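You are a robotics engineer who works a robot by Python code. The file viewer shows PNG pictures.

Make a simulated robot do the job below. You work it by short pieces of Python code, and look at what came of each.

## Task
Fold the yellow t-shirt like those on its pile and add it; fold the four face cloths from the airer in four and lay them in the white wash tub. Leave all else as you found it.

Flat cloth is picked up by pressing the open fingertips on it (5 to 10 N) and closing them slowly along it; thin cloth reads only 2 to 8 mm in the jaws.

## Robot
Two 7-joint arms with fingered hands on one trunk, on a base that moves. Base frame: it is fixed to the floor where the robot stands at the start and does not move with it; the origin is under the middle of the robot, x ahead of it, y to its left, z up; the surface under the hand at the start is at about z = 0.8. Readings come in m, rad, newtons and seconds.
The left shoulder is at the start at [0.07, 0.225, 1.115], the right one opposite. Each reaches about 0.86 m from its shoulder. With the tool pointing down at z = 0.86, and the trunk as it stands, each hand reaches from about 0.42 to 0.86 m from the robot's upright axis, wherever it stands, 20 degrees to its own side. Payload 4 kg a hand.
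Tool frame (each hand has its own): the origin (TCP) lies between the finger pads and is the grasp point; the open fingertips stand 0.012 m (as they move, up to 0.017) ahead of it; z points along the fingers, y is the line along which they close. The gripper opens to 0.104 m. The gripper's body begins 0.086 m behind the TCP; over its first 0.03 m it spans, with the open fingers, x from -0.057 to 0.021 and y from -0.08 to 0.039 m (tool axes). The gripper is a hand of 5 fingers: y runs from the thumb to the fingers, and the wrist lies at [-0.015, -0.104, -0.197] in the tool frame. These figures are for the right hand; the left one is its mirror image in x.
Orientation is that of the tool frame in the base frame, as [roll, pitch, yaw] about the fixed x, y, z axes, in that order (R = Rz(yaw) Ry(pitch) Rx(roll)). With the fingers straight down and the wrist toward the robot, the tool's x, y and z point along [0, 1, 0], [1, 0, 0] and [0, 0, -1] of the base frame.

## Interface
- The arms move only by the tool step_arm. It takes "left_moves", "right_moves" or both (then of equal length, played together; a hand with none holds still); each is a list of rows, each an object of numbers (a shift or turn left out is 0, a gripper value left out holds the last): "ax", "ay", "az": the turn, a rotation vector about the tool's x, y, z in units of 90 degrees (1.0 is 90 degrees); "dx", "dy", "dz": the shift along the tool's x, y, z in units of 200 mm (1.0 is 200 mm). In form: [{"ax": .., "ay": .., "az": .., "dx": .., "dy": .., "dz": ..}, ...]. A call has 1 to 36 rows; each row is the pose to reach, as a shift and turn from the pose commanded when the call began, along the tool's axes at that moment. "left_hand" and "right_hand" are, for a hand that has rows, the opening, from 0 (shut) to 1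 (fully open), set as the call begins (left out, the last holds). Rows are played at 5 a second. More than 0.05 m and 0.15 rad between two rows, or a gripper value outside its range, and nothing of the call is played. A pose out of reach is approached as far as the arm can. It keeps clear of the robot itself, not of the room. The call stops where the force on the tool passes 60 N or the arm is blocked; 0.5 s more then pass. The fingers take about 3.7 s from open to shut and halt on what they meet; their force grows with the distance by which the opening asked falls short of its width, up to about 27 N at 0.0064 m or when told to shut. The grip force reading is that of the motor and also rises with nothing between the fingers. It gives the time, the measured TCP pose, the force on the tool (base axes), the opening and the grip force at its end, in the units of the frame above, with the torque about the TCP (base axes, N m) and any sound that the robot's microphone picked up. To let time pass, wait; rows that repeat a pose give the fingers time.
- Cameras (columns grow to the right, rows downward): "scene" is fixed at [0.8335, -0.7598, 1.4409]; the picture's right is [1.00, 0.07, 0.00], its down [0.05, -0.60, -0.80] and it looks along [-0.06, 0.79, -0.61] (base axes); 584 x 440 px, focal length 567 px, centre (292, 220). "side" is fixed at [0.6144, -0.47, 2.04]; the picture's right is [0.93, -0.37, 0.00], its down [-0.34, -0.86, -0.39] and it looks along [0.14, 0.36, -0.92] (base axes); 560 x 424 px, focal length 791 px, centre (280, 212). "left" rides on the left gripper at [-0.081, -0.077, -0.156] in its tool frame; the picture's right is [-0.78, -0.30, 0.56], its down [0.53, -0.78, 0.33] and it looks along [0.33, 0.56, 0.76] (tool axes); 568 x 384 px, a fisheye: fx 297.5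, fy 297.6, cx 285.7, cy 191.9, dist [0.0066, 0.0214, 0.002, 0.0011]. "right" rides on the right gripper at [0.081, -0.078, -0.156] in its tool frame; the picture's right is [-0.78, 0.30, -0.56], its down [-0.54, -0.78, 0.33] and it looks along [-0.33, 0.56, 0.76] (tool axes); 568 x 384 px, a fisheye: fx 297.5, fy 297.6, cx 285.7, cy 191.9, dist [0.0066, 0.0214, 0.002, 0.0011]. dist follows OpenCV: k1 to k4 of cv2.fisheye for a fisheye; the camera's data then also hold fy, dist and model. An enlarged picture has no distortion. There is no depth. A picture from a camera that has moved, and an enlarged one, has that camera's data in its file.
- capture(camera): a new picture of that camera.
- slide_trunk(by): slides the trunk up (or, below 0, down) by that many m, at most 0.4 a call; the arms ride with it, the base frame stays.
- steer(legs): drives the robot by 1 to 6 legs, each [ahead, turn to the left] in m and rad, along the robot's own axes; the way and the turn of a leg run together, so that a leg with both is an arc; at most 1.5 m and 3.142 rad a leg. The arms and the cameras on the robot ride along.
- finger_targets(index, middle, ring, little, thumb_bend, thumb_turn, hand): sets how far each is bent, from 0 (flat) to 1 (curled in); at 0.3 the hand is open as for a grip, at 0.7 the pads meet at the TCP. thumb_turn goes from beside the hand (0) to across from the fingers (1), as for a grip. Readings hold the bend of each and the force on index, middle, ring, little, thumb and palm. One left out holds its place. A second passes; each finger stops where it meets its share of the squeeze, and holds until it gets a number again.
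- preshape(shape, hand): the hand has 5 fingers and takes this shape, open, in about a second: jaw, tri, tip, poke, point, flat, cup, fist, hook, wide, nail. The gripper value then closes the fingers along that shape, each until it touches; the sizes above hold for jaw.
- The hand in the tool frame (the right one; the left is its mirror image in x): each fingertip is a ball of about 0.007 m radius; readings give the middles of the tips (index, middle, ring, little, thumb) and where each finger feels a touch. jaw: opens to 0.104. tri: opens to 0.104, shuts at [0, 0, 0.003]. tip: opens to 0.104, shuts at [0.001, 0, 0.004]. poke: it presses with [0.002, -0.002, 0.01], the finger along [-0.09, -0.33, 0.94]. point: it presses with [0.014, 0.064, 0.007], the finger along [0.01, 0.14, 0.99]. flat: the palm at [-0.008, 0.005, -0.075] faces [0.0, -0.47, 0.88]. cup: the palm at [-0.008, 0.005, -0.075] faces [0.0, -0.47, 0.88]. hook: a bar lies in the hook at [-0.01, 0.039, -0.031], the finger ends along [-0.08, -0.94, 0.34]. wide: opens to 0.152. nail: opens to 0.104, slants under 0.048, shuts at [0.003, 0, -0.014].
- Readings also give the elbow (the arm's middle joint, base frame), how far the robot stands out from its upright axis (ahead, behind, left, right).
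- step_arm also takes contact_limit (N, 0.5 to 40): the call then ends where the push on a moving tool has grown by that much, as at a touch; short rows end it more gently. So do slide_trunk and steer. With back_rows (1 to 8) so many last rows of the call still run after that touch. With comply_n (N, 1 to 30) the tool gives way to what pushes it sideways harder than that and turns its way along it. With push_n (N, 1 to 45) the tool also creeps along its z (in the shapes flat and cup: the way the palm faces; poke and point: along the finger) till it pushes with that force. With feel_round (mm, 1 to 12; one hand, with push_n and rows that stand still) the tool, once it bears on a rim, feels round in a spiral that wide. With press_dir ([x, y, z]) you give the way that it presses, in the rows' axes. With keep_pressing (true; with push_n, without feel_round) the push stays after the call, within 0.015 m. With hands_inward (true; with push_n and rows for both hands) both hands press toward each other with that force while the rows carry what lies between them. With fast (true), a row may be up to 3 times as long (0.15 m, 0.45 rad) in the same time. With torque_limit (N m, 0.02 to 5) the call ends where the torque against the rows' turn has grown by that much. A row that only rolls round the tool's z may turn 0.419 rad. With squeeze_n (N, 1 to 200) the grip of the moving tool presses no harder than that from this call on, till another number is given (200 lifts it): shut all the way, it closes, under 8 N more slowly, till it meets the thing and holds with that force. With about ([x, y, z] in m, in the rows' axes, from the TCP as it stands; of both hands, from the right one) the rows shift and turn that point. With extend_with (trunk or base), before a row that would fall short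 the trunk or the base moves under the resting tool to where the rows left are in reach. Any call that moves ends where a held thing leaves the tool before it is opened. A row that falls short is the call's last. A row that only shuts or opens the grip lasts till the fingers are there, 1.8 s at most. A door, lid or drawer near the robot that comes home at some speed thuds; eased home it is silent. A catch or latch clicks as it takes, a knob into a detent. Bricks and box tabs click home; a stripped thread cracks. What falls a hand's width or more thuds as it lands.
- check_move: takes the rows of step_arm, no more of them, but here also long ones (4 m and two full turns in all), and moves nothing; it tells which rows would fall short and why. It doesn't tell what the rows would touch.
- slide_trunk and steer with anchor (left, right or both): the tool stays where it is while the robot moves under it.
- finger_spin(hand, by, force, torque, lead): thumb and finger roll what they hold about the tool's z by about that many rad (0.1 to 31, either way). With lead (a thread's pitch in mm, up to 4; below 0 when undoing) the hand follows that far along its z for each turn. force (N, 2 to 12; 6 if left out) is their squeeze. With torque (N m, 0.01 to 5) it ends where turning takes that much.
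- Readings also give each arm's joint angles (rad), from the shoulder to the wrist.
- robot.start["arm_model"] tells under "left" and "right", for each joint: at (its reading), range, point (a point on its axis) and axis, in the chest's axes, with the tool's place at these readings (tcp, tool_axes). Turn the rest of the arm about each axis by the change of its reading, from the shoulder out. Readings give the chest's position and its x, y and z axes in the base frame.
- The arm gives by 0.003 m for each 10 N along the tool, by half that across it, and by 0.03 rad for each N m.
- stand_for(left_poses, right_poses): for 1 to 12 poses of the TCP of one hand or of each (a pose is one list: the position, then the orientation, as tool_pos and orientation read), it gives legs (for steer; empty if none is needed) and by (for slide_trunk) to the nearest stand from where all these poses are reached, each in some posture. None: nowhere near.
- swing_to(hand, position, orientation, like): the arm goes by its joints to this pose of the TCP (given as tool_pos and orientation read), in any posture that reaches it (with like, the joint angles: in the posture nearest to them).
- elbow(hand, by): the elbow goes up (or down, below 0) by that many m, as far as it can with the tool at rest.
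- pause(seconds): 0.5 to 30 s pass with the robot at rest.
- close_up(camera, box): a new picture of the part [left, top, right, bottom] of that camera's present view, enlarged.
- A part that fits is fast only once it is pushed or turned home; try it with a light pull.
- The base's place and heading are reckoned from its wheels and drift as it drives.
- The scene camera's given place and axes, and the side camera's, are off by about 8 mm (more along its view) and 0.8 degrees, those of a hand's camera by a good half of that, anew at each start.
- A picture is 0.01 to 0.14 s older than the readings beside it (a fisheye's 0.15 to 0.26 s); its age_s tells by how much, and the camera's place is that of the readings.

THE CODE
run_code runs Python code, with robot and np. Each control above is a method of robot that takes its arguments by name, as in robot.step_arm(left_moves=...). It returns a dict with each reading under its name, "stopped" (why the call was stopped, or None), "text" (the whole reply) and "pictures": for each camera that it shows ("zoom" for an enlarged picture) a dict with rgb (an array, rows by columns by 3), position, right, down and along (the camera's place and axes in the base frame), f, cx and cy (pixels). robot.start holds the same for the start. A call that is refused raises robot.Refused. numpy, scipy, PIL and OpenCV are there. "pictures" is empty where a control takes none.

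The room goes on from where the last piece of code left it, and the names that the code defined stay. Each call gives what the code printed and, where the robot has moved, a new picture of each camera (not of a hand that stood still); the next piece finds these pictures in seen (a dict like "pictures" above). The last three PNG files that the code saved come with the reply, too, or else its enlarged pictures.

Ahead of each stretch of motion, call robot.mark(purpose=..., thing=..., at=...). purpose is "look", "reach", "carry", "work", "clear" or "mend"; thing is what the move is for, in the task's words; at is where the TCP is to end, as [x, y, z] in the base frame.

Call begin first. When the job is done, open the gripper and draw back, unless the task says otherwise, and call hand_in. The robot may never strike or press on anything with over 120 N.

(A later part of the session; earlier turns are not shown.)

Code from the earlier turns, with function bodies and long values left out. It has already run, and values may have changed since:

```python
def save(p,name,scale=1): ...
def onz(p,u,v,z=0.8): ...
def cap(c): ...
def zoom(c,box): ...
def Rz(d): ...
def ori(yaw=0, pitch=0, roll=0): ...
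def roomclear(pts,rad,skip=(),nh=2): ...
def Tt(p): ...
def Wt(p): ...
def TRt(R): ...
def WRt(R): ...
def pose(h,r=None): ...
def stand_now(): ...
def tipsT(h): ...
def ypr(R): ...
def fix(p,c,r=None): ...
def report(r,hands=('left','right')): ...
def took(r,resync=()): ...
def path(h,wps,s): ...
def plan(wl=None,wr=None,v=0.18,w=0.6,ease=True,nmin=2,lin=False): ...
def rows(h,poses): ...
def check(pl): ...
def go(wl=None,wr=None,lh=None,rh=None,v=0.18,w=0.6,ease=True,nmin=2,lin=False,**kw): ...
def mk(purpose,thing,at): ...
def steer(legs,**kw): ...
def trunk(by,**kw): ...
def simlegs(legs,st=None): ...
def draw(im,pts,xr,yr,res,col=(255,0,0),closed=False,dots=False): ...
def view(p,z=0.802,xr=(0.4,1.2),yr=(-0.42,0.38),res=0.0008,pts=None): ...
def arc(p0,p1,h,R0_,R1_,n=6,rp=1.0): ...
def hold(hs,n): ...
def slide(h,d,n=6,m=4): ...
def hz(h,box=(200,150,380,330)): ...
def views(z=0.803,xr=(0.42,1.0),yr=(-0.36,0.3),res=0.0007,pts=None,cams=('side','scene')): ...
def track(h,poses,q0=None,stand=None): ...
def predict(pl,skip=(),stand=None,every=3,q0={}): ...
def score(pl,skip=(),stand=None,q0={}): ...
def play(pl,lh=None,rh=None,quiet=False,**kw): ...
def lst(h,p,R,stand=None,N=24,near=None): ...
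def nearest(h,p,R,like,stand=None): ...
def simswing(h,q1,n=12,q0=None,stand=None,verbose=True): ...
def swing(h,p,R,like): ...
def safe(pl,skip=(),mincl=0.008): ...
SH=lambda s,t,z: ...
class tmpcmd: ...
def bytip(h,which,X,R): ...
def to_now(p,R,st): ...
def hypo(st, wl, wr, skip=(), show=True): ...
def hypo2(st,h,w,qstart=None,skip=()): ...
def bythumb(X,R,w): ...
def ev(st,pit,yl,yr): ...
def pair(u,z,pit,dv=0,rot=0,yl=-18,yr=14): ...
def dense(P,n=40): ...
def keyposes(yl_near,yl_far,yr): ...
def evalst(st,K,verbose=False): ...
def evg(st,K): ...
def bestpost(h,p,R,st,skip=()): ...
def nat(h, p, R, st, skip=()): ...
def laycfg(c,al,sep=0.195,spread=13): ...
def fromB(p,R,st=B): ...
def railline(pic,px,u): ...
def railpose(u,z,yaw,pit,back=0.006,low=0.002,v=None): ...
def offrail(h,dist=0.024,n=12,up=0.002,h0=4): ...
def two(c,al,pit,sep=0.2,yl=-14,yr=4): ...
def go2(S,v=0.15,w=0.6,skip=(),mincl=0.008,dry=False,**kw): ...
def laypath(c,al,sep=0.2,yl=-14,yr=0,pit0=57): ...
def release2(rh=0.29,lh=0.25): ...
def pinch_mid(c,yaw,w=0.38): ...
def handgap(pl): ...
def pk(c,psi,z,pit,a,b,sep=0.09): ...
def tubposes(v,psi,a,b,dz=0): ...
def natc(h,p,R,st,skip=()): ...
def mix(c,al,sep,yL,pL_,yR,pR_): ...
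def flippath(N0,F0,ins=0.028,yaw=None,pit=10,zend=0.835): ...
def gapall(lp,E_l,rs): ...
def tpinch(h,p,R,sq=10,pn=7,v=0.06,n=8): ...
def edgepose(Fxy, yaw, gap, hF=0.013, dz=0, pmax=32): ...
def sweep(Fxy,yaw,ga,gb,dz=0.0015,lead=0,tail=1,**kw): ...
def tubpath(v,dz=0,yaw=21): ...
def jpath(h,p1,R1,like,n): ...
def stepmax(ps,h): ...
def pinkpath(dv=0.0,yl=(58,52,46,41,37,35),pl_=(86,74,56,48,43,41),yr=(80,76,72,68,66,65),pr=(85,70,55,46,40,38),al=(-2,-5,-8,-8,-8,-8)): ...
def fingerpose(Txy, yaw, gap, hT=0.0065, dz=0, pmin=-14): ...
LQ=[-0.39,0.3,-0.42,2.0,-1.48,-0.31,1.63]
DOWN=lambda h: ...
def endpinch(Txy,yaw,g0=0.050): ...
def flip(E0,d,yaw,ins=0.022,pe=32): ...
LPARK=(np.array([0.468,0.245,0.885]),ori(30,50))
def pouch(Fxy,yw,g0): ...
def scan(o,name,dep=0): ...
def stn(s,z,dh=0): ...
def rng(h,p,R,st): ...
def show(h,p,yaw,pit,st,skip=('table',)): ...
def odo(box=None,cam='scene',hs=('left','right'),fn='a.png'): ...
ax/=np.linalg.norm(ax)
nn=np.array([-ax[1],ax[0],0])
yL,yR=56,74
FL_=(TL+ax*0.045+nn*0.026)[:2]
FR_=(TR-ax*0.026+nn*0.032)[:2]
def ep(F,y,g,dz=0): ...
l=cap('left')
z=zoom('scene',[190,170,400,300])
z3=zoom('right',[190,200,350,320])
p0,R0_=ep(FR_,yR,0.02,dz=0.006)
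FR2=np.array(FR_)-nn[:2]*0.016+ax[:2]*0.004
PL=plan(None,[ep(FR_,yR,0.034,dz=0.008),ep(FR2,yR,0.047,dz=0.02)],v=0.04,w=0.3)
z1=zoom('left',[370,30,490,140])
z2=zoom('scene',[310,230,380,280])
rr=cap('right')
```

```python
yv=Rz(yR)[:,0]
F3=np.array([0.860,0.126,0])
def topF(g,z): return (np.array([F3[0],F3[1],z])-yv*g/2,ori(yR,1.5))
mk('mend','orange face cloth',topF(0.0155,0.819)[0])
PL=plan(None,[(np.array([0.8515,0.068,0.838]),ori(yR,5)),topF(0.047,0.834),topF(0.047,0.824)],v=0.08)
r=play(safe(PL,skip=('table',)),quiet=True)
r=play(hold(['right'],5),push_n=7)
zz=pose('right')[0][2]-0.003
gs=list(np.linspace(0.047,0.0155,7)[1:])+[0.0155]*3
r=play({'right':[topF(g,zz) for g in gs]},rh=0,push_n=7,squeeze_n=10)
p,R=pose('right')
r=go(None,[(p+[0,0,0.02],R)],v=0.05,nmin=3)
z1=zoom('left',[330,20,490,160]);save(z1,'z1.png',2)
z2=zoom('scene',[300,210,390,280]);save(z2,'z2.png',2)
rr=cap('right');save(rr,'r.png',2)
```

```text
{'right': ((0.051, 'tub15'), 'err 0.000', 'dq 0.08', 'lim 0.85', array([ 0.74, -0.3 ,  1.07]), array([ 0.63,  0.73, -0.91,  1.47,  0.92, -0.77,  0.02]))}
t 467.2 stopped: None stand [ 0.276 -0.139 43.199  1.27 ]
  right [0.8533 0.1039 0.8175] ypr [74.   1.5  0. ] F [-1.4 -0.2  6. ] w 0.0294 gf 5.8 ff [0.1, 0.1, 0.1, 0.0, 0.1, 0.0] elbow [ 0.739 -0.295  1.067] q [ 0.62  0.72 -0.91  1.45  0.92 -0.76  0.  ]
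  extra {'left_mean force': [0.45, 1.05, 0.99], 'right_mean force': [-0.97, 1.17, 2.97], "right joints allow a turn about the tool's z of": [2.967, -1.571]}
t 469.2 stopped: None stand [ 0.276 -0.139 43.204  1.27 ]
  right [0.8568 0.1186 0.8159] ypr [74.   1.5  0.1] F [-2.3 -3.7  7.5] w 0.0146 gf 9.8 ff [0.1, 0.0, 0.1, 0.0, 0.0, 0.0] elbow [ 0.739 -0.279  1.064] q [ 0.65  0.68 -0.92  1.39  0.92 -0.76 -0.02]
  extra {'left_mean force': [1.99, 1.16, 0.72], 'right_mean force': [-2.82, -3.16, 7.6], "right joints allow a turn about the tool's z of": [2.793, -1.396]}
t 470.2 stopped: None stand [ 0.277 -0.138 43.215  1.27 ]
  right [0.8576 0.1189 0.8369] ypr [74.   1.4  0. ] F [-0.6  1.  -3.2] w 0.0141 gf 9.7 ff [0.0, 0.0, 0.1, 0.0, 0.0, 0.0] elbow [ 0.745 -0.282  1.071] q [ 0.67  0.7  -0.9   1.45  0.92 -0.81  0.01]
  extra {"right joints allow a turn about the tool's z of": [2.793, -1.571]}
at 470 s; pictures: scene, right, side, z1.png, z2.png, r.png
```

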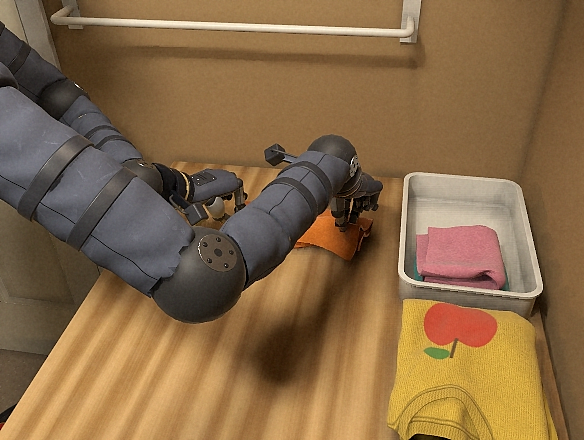

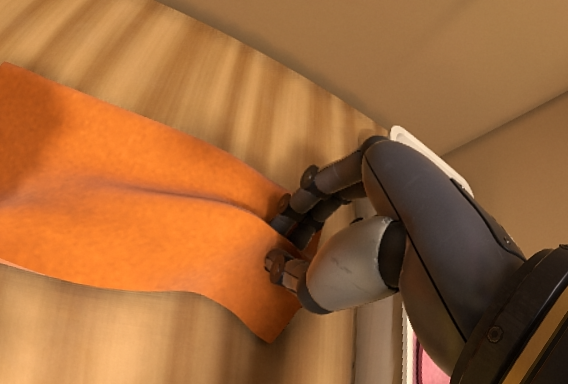

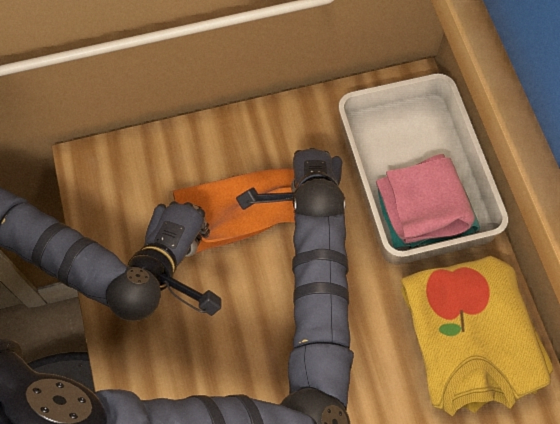

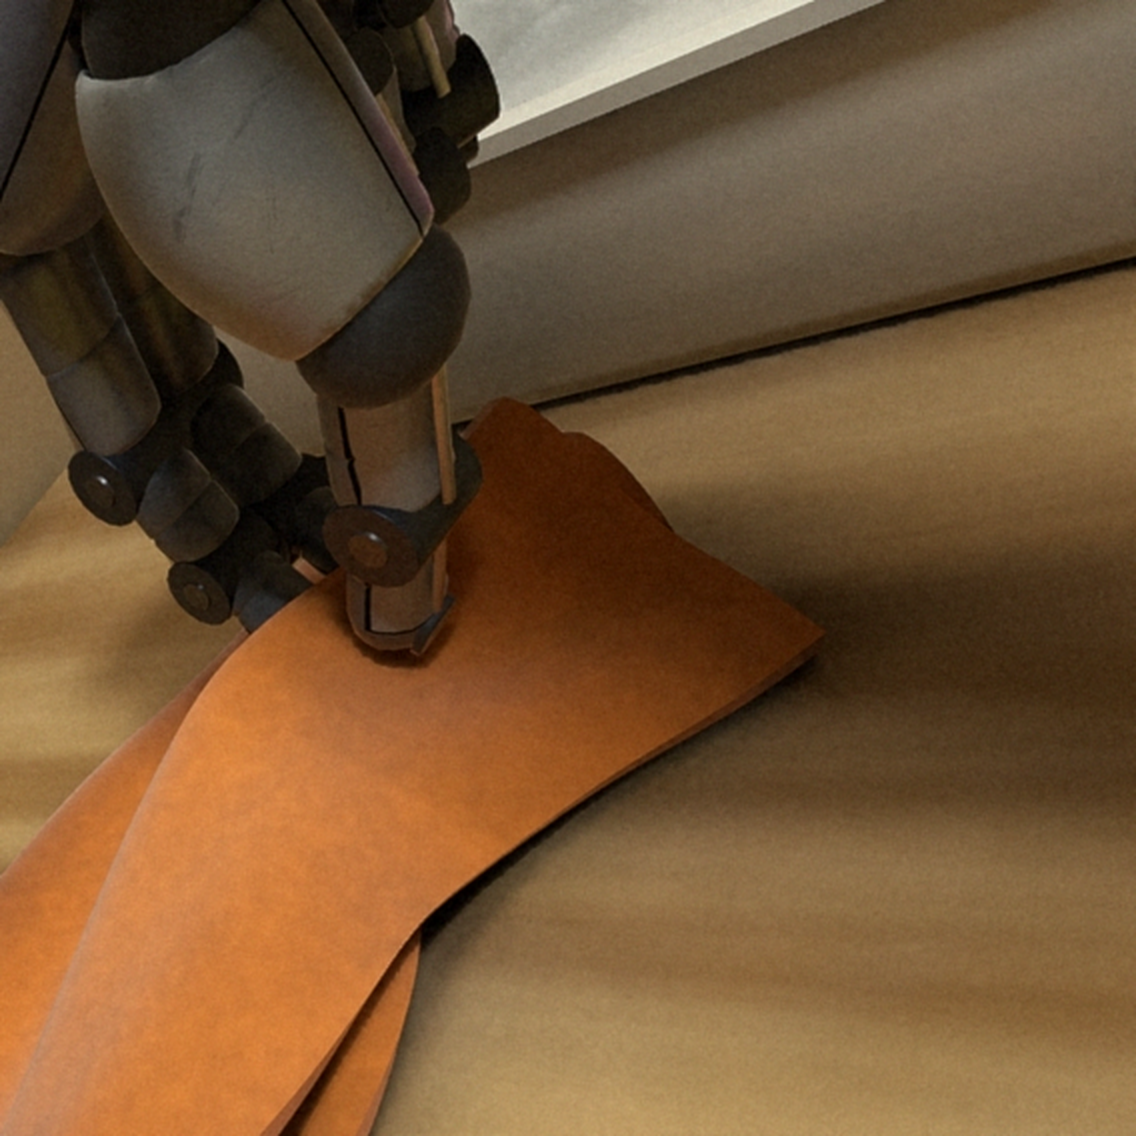

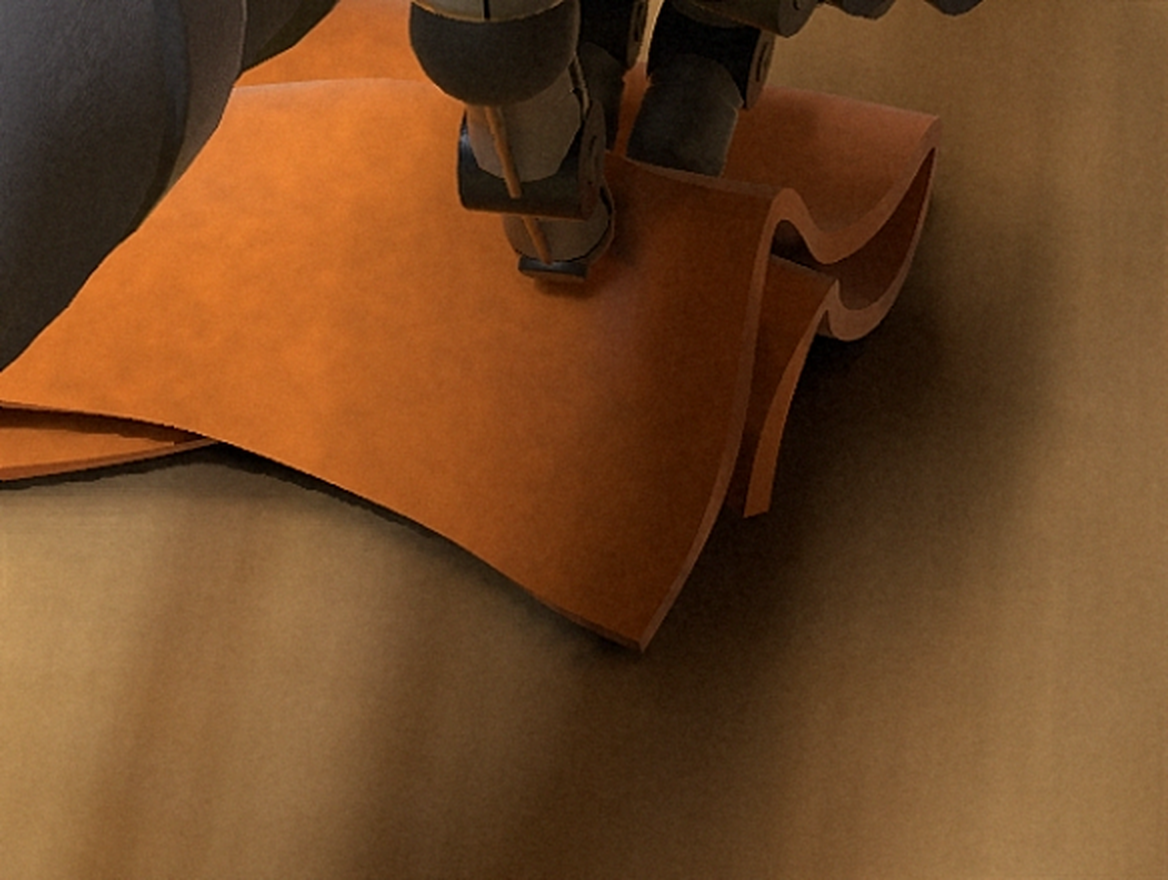

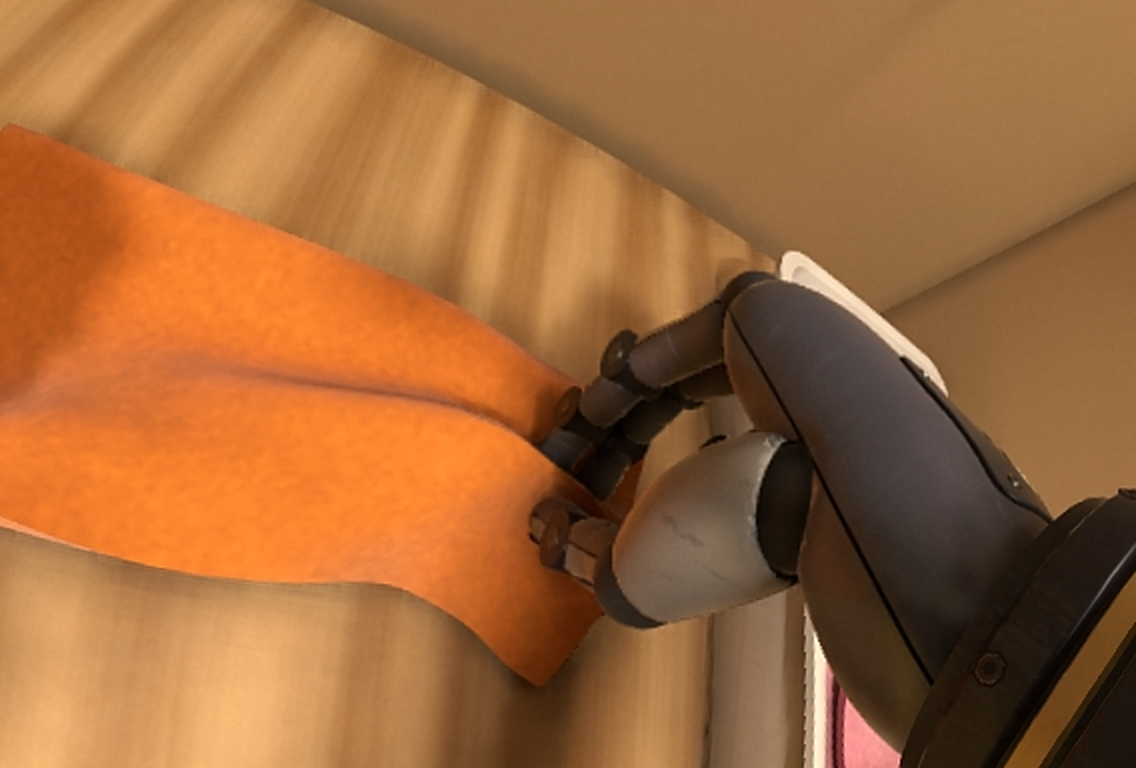

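```python
FL2=np.array(FL_)+nn[:2]*0.012+ax[:2]*0.004
pR_,RR_=pose('right')
mk('mend','orange face cloth',ep(FL2,yL,0.047,dz=0.024)[0])
r=go([ep(FL2,yL,0.02,dz=0.009)],[(pR_-[0,0,0.012],RR_)],v=0.06,quiet=True,nmin=3)
PL=plan([ep(FL2,yL,0.034,dz=0.010),ep(FL2,yL,0.047,dz=0.024)],None,v=0.04,w=0.3)
r=play(PL,lh=0.30)
l=cap('left');save(l,'l.png',2)
z2=zoom('scene',[200,200,390,280]);save(z2,'z2.png',2)
rr=cap('right');save(rr,'r.png',2)
```

```text
t 472.6 stopped: None stand [ 0.277 -0.138 43.207  1.27 ]
  left [0.6673 0.0779 0.8366] ypr [56.   7.9 -0.1] F [-2.3  0.8 -0.9] w 0.0321 gf 0.0 ff [0.0, 0.0, 0.0, 0.0, 0.0, 0.0] elbow [0.35  0.185 1.013] q [ 0.66 -0.06 -1.49  1.53 -0.12 -1.74  1.65]
  extra {"left joints allow a turn about the tool's z of": [1.92, -0.349]}
at 473 s; pictures: scene, right, left, side, l.png, z2.png, r.png
```

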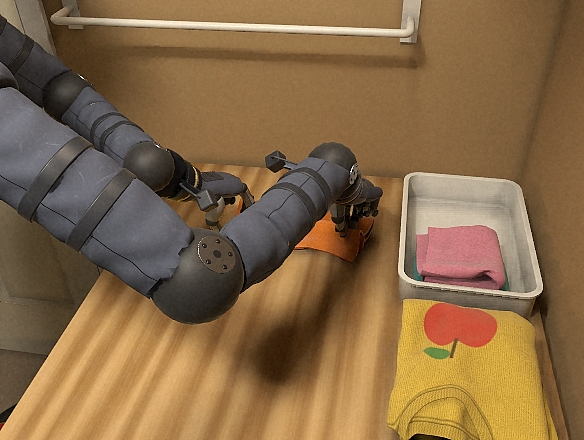

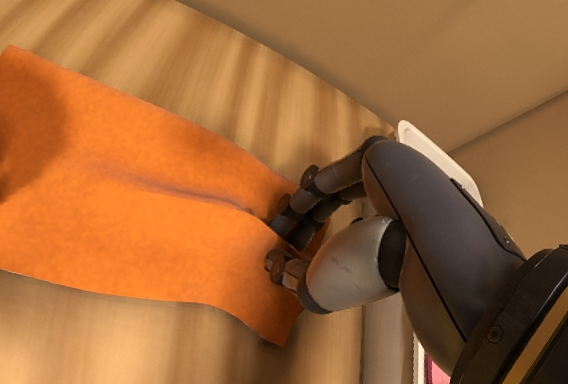

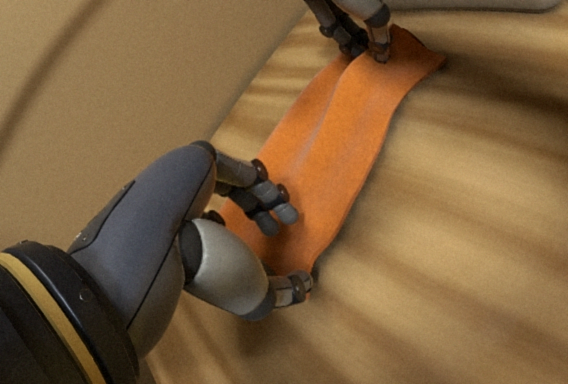

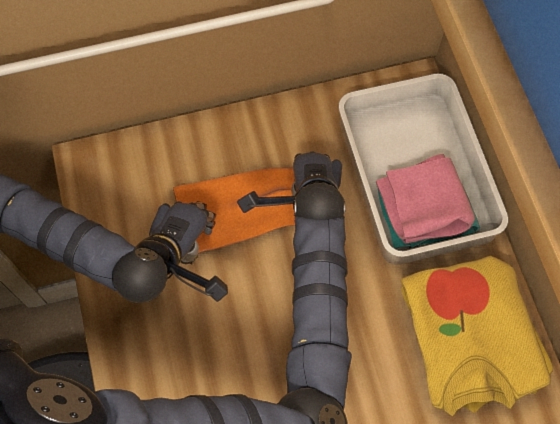

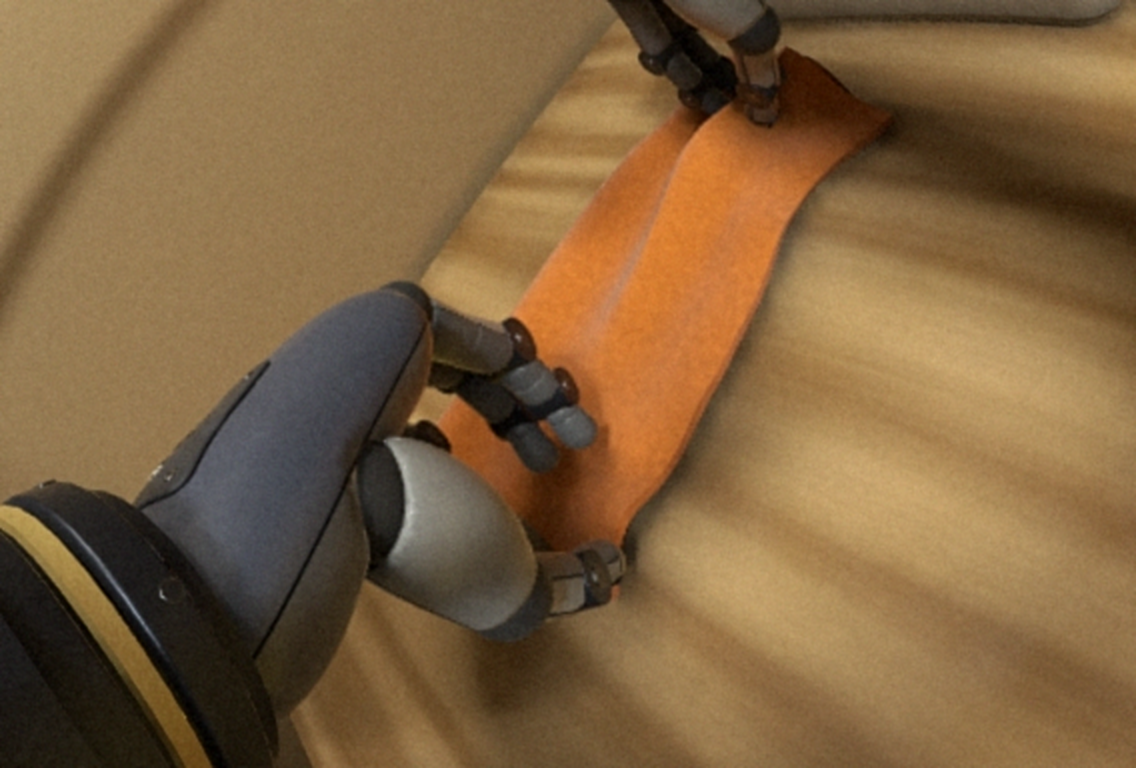

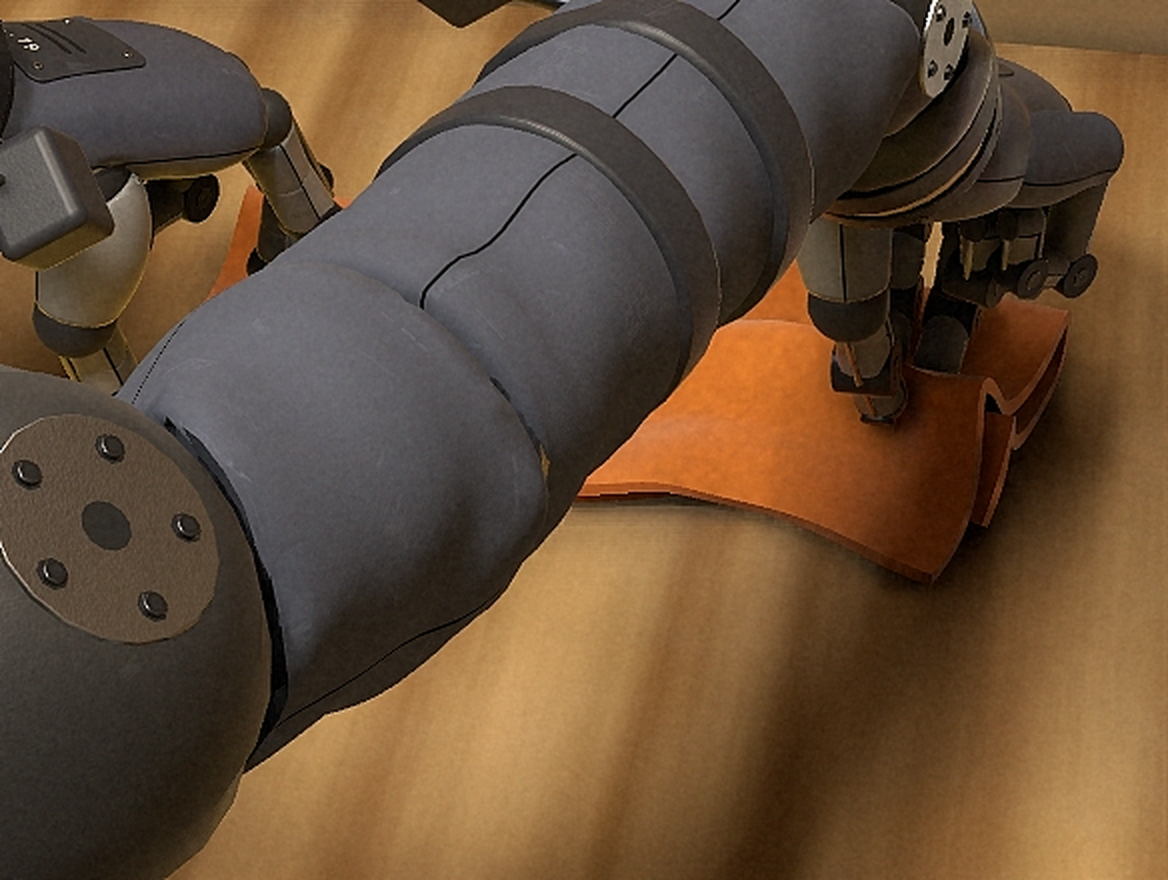

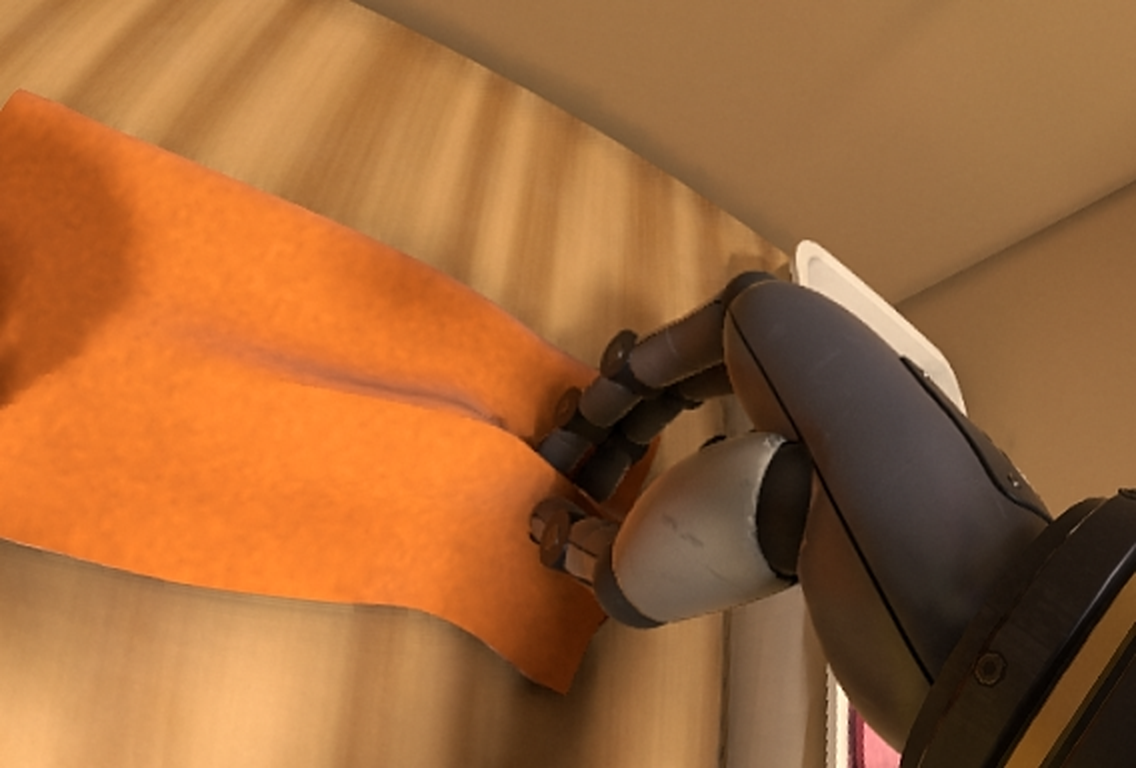

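```python
def seq(N,al,gy,cy):
    a=Rz(al)[:,0];n=Rz(al)[:,1];N=np.array([N[0],N[1],0])
    o=[]
    o.append(('corner',(N+a*0.222-n*0.078+[0,0,0.816],ori(al+cy,0))))
    o.append(('end',fingerpose((N+a*0.208)[:2],al+5,0.05)))
    o.append(('arc',(N+a*0.115+[0,0,0.898],ori(al+5,15))))
    o.append(('land',(N+a*0.03+[0,0,0.84],ori(al+5,32))))
    o.append(('grip0',edgepose((N+a*0.05-n*0.02)[:2],al+gy,0.082)))
    o.append(('grip1',edgepose((N+a*0.05-n*0.02)[:2],al+gy,0.02)))
    return o
for N,al in [((0.645,0.035),10),((0.645,0.07),5),((0.64,0.135),-3)]:
    print(N,al)
    for nm,(p,R) in seq(N,al,15,10):
        try: print('  ',nm,p.round(3),natc('right',p,R))
        except Exception as e: print('  ',nm,'ERR',e)
```

```text
(0.645, 0.035) 10
   corner ERR natc() missing 1 required positional argument: 'st'
   end ERR natc() missing 1 required positional argument: 'st'
   arc ERR natc() missing 1 required positional argument: 'st'
   land ERR natc() missing 1 required positional argument: 'st'
   grip0 ERR natc() missing 1 required positional argument: 'st'
   grip1 ERR natc() missing 1 required positional argument: 'st'
(0.645, 0.07) 5
   corner ERR natc() missing 1 required positional argument: 'st'
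   end ERR natc() missing 1 required positional argument: 'st'
   arc ERR natc() missing 1 required positional argument: 'st'
   land ERR natc() missing 1 required positional argument: 'st'
   grip0 ERR natc() missing 1 required positional argument: 'st'
   grip1 ERR natc() missing 1 required positional argument: 'st'
(0.64, 0.135) -3
   corner ERR natc() missing 1 required positional argument: 'st'
   end ERR natc() missing 1 required positional argument: 'st'
   arc ERR natc() missing 1 required positional argument: 'st'
   land ERR natc() missing 1 required positional argument: 'st'
   grip0 ERR natc() missing 1 required positional argument: 'st'
   grip1 ERR natc() missing 1 required positional argument: 'st'
at 473 s; pictures: none, as the robot has not moved
```

```python
st=stand_now()
for N,al in [((0.645,0.035),10),((0.645,0.07),5),((0.64,0.135),-3)]:
    print(N,al)
    for nm,(p,R) in seq(N,al,15,10):
        print('  ',nm,p.round(3),natc('right',p,R,st,('table',)))
```

```text
(0.645, 0.035) 10
   corner [ 0.877 -0.003  0.816] (np.float64(0.5), (0.028, 'tub15'), array([ 0.55, -0.24,  0.95]), array([ 0.1,  0.1,  0.1,  1.7, -0.1, -1.2,  0.3]))
   end [0.874 0.078 0.815] (np.float64(0.52), (0.023, 'tub15'), array([ 0.6 , -0.19,  0.97]), array([ 0.3,  0.1, -0.1,  1.5, -0.2, -1.4,  0.6]))
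   arc [0.758 0.055 0.898] (np.float64(0.42), (0.095, 'counter5'), array([ 0.5 , -0.26,  0.94]), array([-0. ,  0.1, -0.4,  2.1, -0.6, -1.4,  0.8]))
   land [0.675 0.04  0.84 ] (np.float64(0.47), (0.107, 'counter5'), array([ 0.42, -0.33,  0.95]), array([-0.3,  0.1, -0.6,  1.9, -1.3, -1.1,  1.3]))
   grip0 [0.66  0.007 0.817] (np.float64(0.37), (0.1, 'counter5'), array([ 0.42, -0.35,  0.96]), array([-0.4,  0.1, -0.4,  2.1, -0.6, -1.1,  0.8]))
   grip1 [0.688 0.019 0.818] (np.float64(0.5), (0.12, 'counter5'), array([ 0.4 , -0.36,  0.97]), array([-0.5,  0.1, -0.4,  2. , -1.2, -0.8,  1.3]))
(0.645, 0.07) 5
   corner [0.873 0.012 0.816] (np.float64(0.53), (0.032, 'tub15'), array([ 0.56, -0.24,  0.95]), array([ 0.1,  0.1, -0. ,  1.7, -0.2, -1.3,  0.5]))
   end [0.877 0.092 0.815] (np.float64(0.48), (0.021, 'tub15'), array([ 0.6 , -0.17,  0.97]), array([ 0.4,  0.1, -0.2,  1.4, -0.2, -1.4,  0.7]))
   arc [0.76  0.08  0.898] (np.float64(0.48), (0.111, 'counter5'), array([ 0.53, -0.23,  0.94]), array([ 0.1,  0.1, -0.5,  2. , -0.7, -1.5,  0.9]))
   land [0.675 0.073 0.84 ] (np.float64(0.49), (0.092, 'counter5'), array([ 0.47, -0.29,  0.94]), array([-0.1,  0.1, -0.8,  1.8, -1.2, -1.4,  1.4]))
   grip0 [0.658 0.04  0.817] (np.float64(0.46), (0.086, 'counter5'), array([ 0.45, -0.32,  0.95]), array([-0.2,  0.1, -0.5,  2.1, -0.7, -1.3,  1. ]))
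   grip1 [0.686 0.051 0.818] (np.float64(0.49), (0.101, 'counter5'), array([ 0.43, -0.33,  0.95]), array([-0.3,  0.1, -0.5,  1.9, -1.2, -1. ,  1.3]))
(0.64, 0.135) -3
   corner [0.858 0.045 0.816] (np.float64(0.51), (0.047, 'tub15'), array([ 0.57, -0.22,  0.95]), array([ 0.2,  0.1, -0.1,  1.7, -0.3, -1.4,  0.8]))
   end [0.873 0.125 0.815] (np.float64(0.51), (0.026, 'tub15'), array([ 0.63, -0.16,  0.99]), array([ 0.5,  0.1, -0.3,  1.3, -0.2, -1.4,  1. ]))
   arc [0.755 0.129 0.898] (np.float64(0.26), (0.077, 'rail16'), array([ 0.58, -0.19,  0.96]), array([ 0.3,  0.1, -0.7,  1.8, -0.6, -1.7,  1.2]))
   land [0.67  0.133 0.84 ] (np.float64(0.36), (0.11, 'wall16'), array([ 0.5 , -0.2 ,  0.94]), array([ 0.1, -0. , -0.9,  1.6, -1.1, -1.7,  1.5]))
   grip0 [0.649 0.104 0.817] (np.float64(0.43), (0.102, 'counter5'), array([ 0.52, -0.25,  0.94]), array([ 0.1,  0.1, -0.8,  1.8, -0.7, -1.6,  1.3]))
   grip1 [0.678 0.11  0.818] (np.float64(0.5), (0.097, 'counter5'), array([ 0.51, -0.25,  0.94]), array([ 0. ,  0.1, -0.9,  1.7, -1.1, -1.4,  1.5]))
at 473 s; pictures: none, as the robot has not moved
```

```python
pR_,RR_=pose('right');print(pR_)
PLs=np.array([0.674,0.107,0.0])
Sa=[(np.array([0.672,0.100,0.838]),ori(48,4)),(PLs+[0,0,0.824],ori(44,2))]
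PL=plan(Sa,None,v=0.08);print(score(PL,('table',)))
dal=13.0
PLe=np.array([0.682,0.018,0.0]);d=pR_-PLs;d[2]=0
PRe=PLe+Rz(dal)@d;print(PRe)
def dragS(zL,zR):
    return [((PLs+(PLe-PLs)*t+[0,0,zL],ori(44+dal*0.7*t,2)),(np.r_[(pR_+(PRe-pR_)*t)[:2],zR],ori(74+dal*0.45*t,1.5))) for t in (0.5,1.0)]
S=[(Sa[-1],(pR_,RR_))]+dragS(0.819,0.819)
go2(S,v=0.07,skip=('table',),dry=True)
```

```text
[0.8582646  0.11845222 0.8252    ]
{'left': ((0.029, 'rail4'), 'err 0.000', 'dq 0.10', 'lim 0.32', array([0.33, 0.23, 1.02]), array([ 0.72,  0.06, -1.45,  1.56,  0.05, -1.52,  1.46]))}
[0.85896572 0.07060921 0.        ]
rows 11 camgap 0.111 sep 0.183..0.193
left 2 [0.673 0.105 0.826] elbow [0.34 0.22 1.02] q [ 0.71  0.05 -1.46  1.56  0.01 -1.56  1.5 ] err 0.0 0.0 (0.034, 'rail4')
left 5 [0.677 0.074 0.819] elbow [0.35 0.2  1.02] q [ 0.69 -0.03 -1.47  1.5   0.   -1.58  1.53] err 0.0 0.0 (0.053, 'rail4')
left 8 [0.681 0.029 0.819] elbow [0.37 0.15 1.01] q [ 0.65 -0.16 -1.49  1.41 -0.05 -1.66  1.61] err 0.0 0.0 (0.084, 'rail4')
left 10 [0.682 0.018 0.819] elbow [0.37 0.14 1.01] q [ 0.64 -0.2  -1.5   1.38 -0.06 -1.68  1.63] err 0.0 0.0 (0.092, 'rail4')
right 2 [0.858 0.119 0.825] elbow [ 0.74 -0.28  1.07] q [ 0.66  0.69 -0.91  1.42  0.92 -0.79 -0.01] err 0.0 0.0 (0.047, 'tub15')
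right 5 [0.859 0.1   0.82 ] elbow [ 0.74 -0.3   1.07] q [ 0.63  0.73 -0.91  1.43  0.99 -0.76 -0.08] err 0.0 0.0 (0.044, 'tub15')
right 8 [0.859 0.077 0.819] elbow [ 0.74 -0.32  1.08] q [ 0.61  0.8  -0.91  1.47  1.08 -0.73 -0.18] err 0.0 0.0 (0.044, 'tub15')
right 10 [0.859 0.071 0.819] elbow [ 0.74 -0.32  1.08] q [ 0.6   0.81 -0.91  1.48  1.11 -0.73 -0.21] err 0.0 0.0 (0.044, 'tub15')
every row is in reach
at 473 s; pictures: scene, side
```

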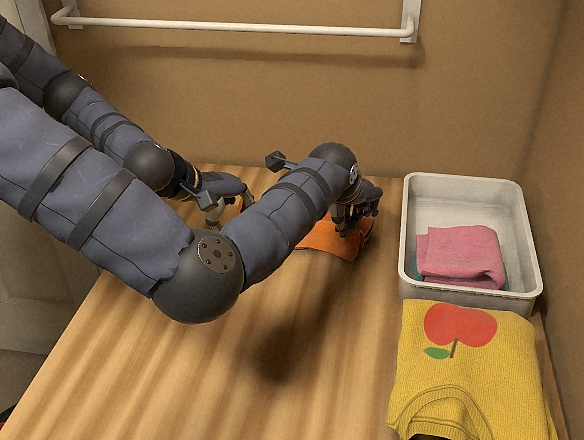

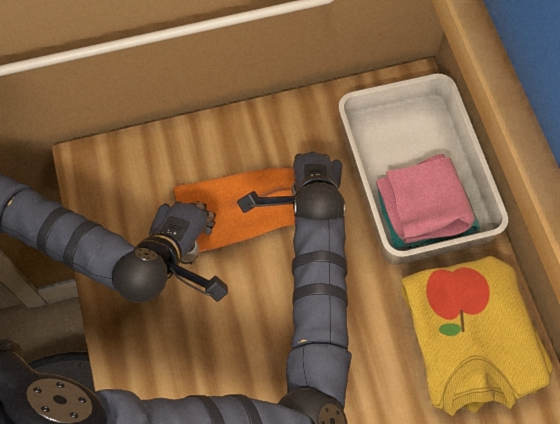

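```python
mk('work','orange face cloth',PLe+[0,0,0.819])
r=go2([(Sa[0],(pR_-[0,0,0.002],RR_)),(Sa[1],(pR_-[0,0,0.005],RR_))],v=0.08,skip=('table',),quiet=True)
r=play(hold(['left','right'],4),push_n=4)
zL=pose('left')[0][2]-0.002;zR=pose('right')[0][2]-0.002
r=go2(dragS(zL,zR),v=0.07,skip=('table',),push_n=4)
l=cap('left');save(l,'l.png',2)
rr=cap('right');save(rr,'r.png',2)
```

```text
rows 3 camgap 0.112 sep 0.185..0.191
{'left': ((0.029, 'rail4'), 'err 0.000', 'dq 0.10', 'lim 0.32', array([0.33, 0.23, 1.02]), array([ 0.72,  0.06, -1.45,  1.56,  0.05, -1.52,  1.46])), 'right': ((0.045, 'tub15'), 'err 0.000', 'dq 0.01', 'lim 1.08', array([ 0.74, -0.28,  1.07]), array([ 0.65,  0.68, -0.91,  1.4 ,  0.92, -0.77, -0.01]))}
t 474.9 stopped: None stand [ 0.276 -0.138 43.204  1.27 ]
  left [0.6739 0.1073 0.8182] ypr [44.1  2.2 -0.1] F [-1.7  1.4  2.5] w 0.0322 gf 0.0 ff [0.0, 0.0, 0.1, 0.0, 0.0, 0.0] elbow [0.331 0.222 1.02 ] q [ 0.71  0.06 -1.44  1.55  0.03 -1.5   1.46]
  right [0.8582 0.1183 0.818 ] ypr [74.   1.5  0. ] F [-0.1  1.5  2. ] w 0.0141 gf 10.2 ff [0.0, 0.0, 0.1, 0.0, 0.0, 0.0] elbow [ 0.739 -0.279  1.065] q [ 0.65  0.68 -0.91  1.4   0.92 -0.77 -0.02]
  extra {'left_mean force': [-1.45, 1.31, 0.77], 'right_mean force': [-0.56, 1.14, 1.37], "left joints allow a turn about the tool's z of": [1.396, -0.698], "right joints allow a turn about the tool's z of": [2.793, -1.396]}
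rows 8 camgap 0.112 sep 0.183..0.185
{'left': ((0.035, 'rail4'), 'err 0.000', 'dq 0.05', 'lim 0.20', array([0.37, 0.14, 1.01]), array([ 0.62, -0.2 , -1.49,  1.37, -0.08, -1.67,  1.62])), 'right': ((0.042, 'tub15'), 'err 0.000', 'dq 0.04', 'lim 1.05', array([ 0.74, -0.32,  1.08]), array([ 0.6 ,  0.81, -0.91,  1.46,  1.11, -0.72, -0.22]))}
t 477.0 stopped: None stand [ 0.276 -0.138 43.204  1.27 ]
  left [0.6817 0.019  0.8173] ypr [53.2  2.4 -0.1] F [-3.   0.7  4.6] w 0.0333 gf 9.5 ff [0.0, 0.0, 0.0, 0.0, 0.0, 0.0] elbow [0.366 0.138 1.009] q [ 0.61 -0.2  -1.47  1.38 -0.1  -1.68  1.61]
  right [0.859  0.072  0.8168] ypr [79.8  1.7 -0.3] F [-0.6  2.9  3. ] w 0.0142 gf 9.6 ff [0.0, 0.0, 0.0, 0.1, 0.0, 0.1] elbow [ 0.743 -0.321  1.078] q [ 0.6   0.81 -0.91  1.47  1.1  -0.72 -0.21]
  extra {"left joints allow a turn about the tool's z of": [2.967, 0.0], "right joints allow a turn about the tool's z of": [2.094, -1.745]}
at 477 s; pictures: scene, right, left, side, l.png, r.png
```

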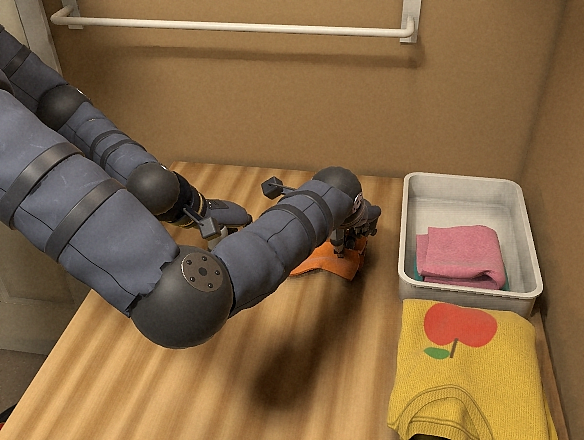

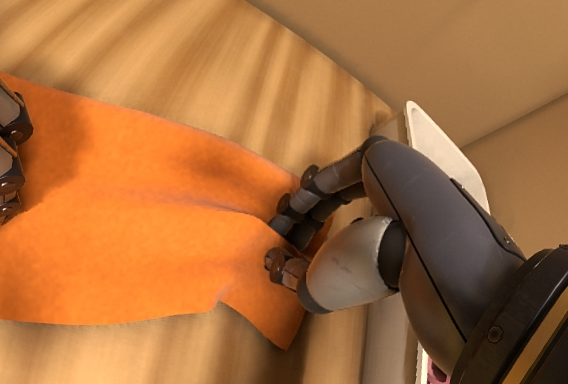

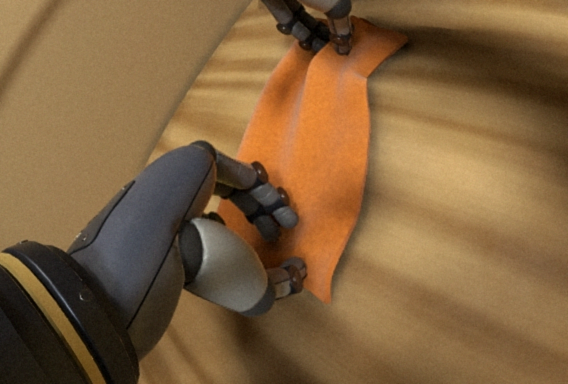

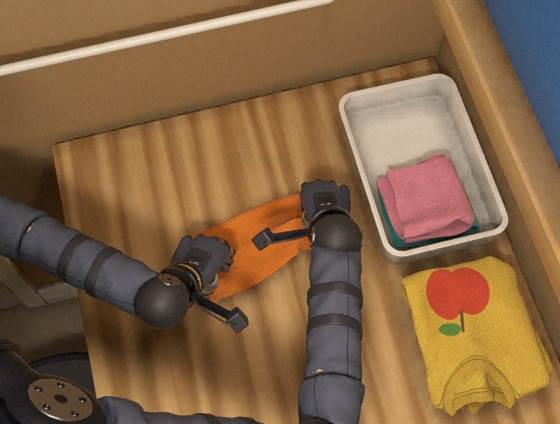

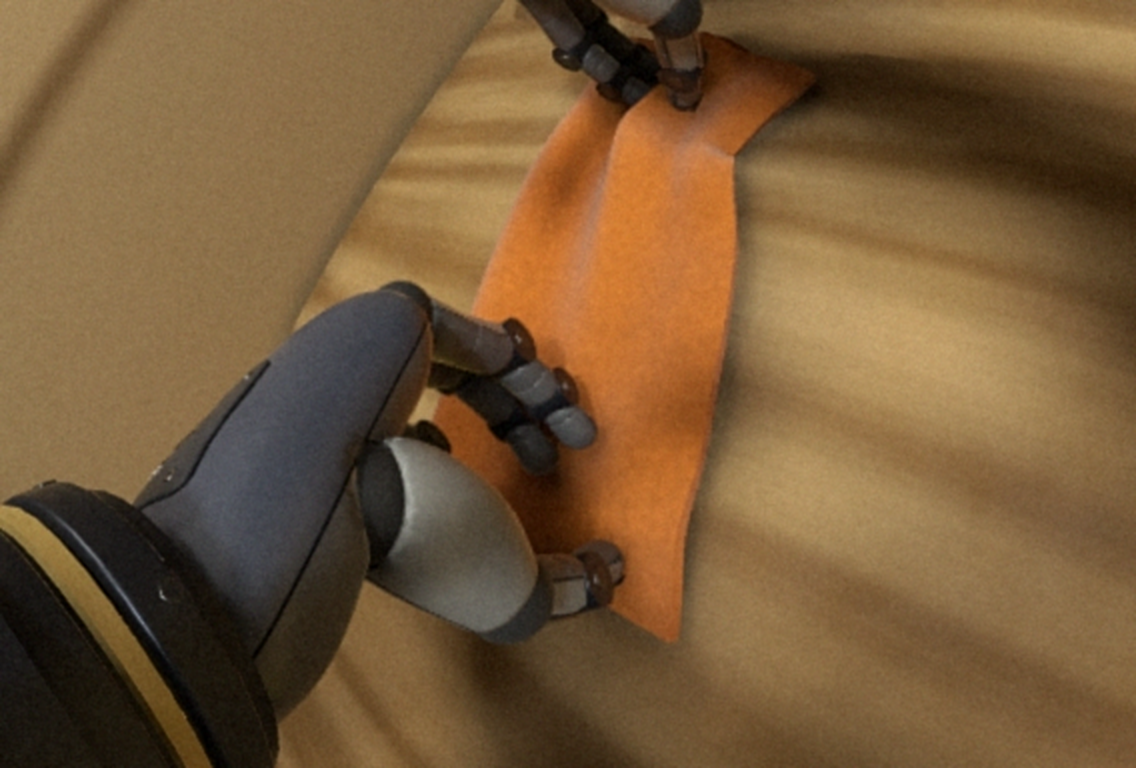

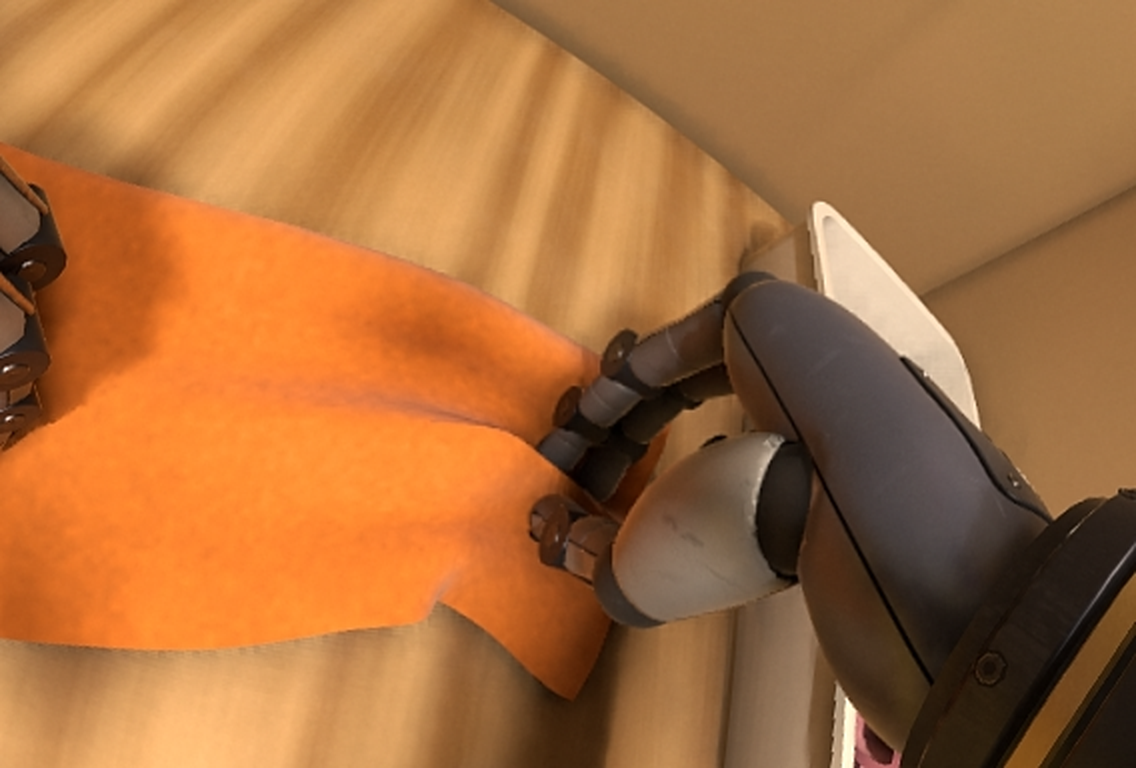

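```python
pL_,RL_=pose('left');pR_,RR_=pose('right')
mk('clear','orange face cloth',pR_+[0,-0.01,0.045])
yv=RR_[:,1]
S=[((pL_+[0,0,0.004],RL_),(pR_-yv*0.004+[0,0,0.002],RR_)),((pL_+[0,0.004,0.02],RL_),(pR_-yv*0.010+[0,0,0.008],RR_)),((pL_+[-0.015,0.03,0.06],ori(46,14)),(pR_-yv*0.012+[0,0,0.045],ori(74,2)))]
PL=plan([a for a,b in S],[b for a,b in S],v=0.035)
print(len(PL['left']))
r=play(safe(PL,skip=('table',)),rh=0.33)
q1,_=nearest('left',*LPARK,LQ);print(q1,LPARK[0])
rr=cap('right');save(rr,'r.png',2)
```

```text
13
{'left': ((0.058, 'rail4'), 'err 0.000', 'dq 0.04', 'lim 0.20', array([0.35, 0.19, 1.02]), array([ 0.69, -0.06, -1.56,  1.67, -0.2 , -1.76,  1.55])), 'right': ((0.042, 'tub15'), 'err 0.000', 'dq 0.03', 'lim 0.87', array([ 0.75, -0.34,  1.09]), array([ 0.58,  0.89, -0.86,  1.64,  0.99, -0.8 ,  0.03]))}
t 478.7 stopped: stopped in row 5 (left hand): the held thing left the tool; the commanded pose is now the measured one stand [ 0.277 -0.138 43.199  1.269]
  left [0.6817 0.0221 0.838 ] ypr [52.7  2.7 -0.4] F [-2.1  2.1 -0.6] w 0.0301 gf 0.1 ff [0.1, 0.1, 0.0, 0.0, 0.0, 0.0] elbow [0.374 0.155 1.019] q [ 0.68 -0.18 -1.5   1.45 -0.03 -1.73  1.63]
  right [0.8575 0.0605 0.8226] ypr [79.8  1.6 -0.3] F [-0.7  1.4 -1.2] w 0.0383 gf 10.2 ff [0.1, 0.0, 0.0, 0.0, 0.0, 0.1] elbow [ 0.743 -0.334  1.083] q [ 0.58  0.85 -0.9   1.52  1.1  -0.72 -0.19]
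  extra {"left joints allow a turn about the tool's z of": [2.967, 0.0], "right joints allow a turn about the tool's z of": [2.269, -2.443], 'stopped in row 5 (left hand)': 'the held thing left the tool; the commanded pose is now the measured one'}
[-0.50257932  0.54152427 -0.45501287  2.07950785 -1.66847321 -0.41975786
  1.91582596] [0.468 0.245 0.885]
at 479 s; pictures: scene, right, left, side, r.png
```

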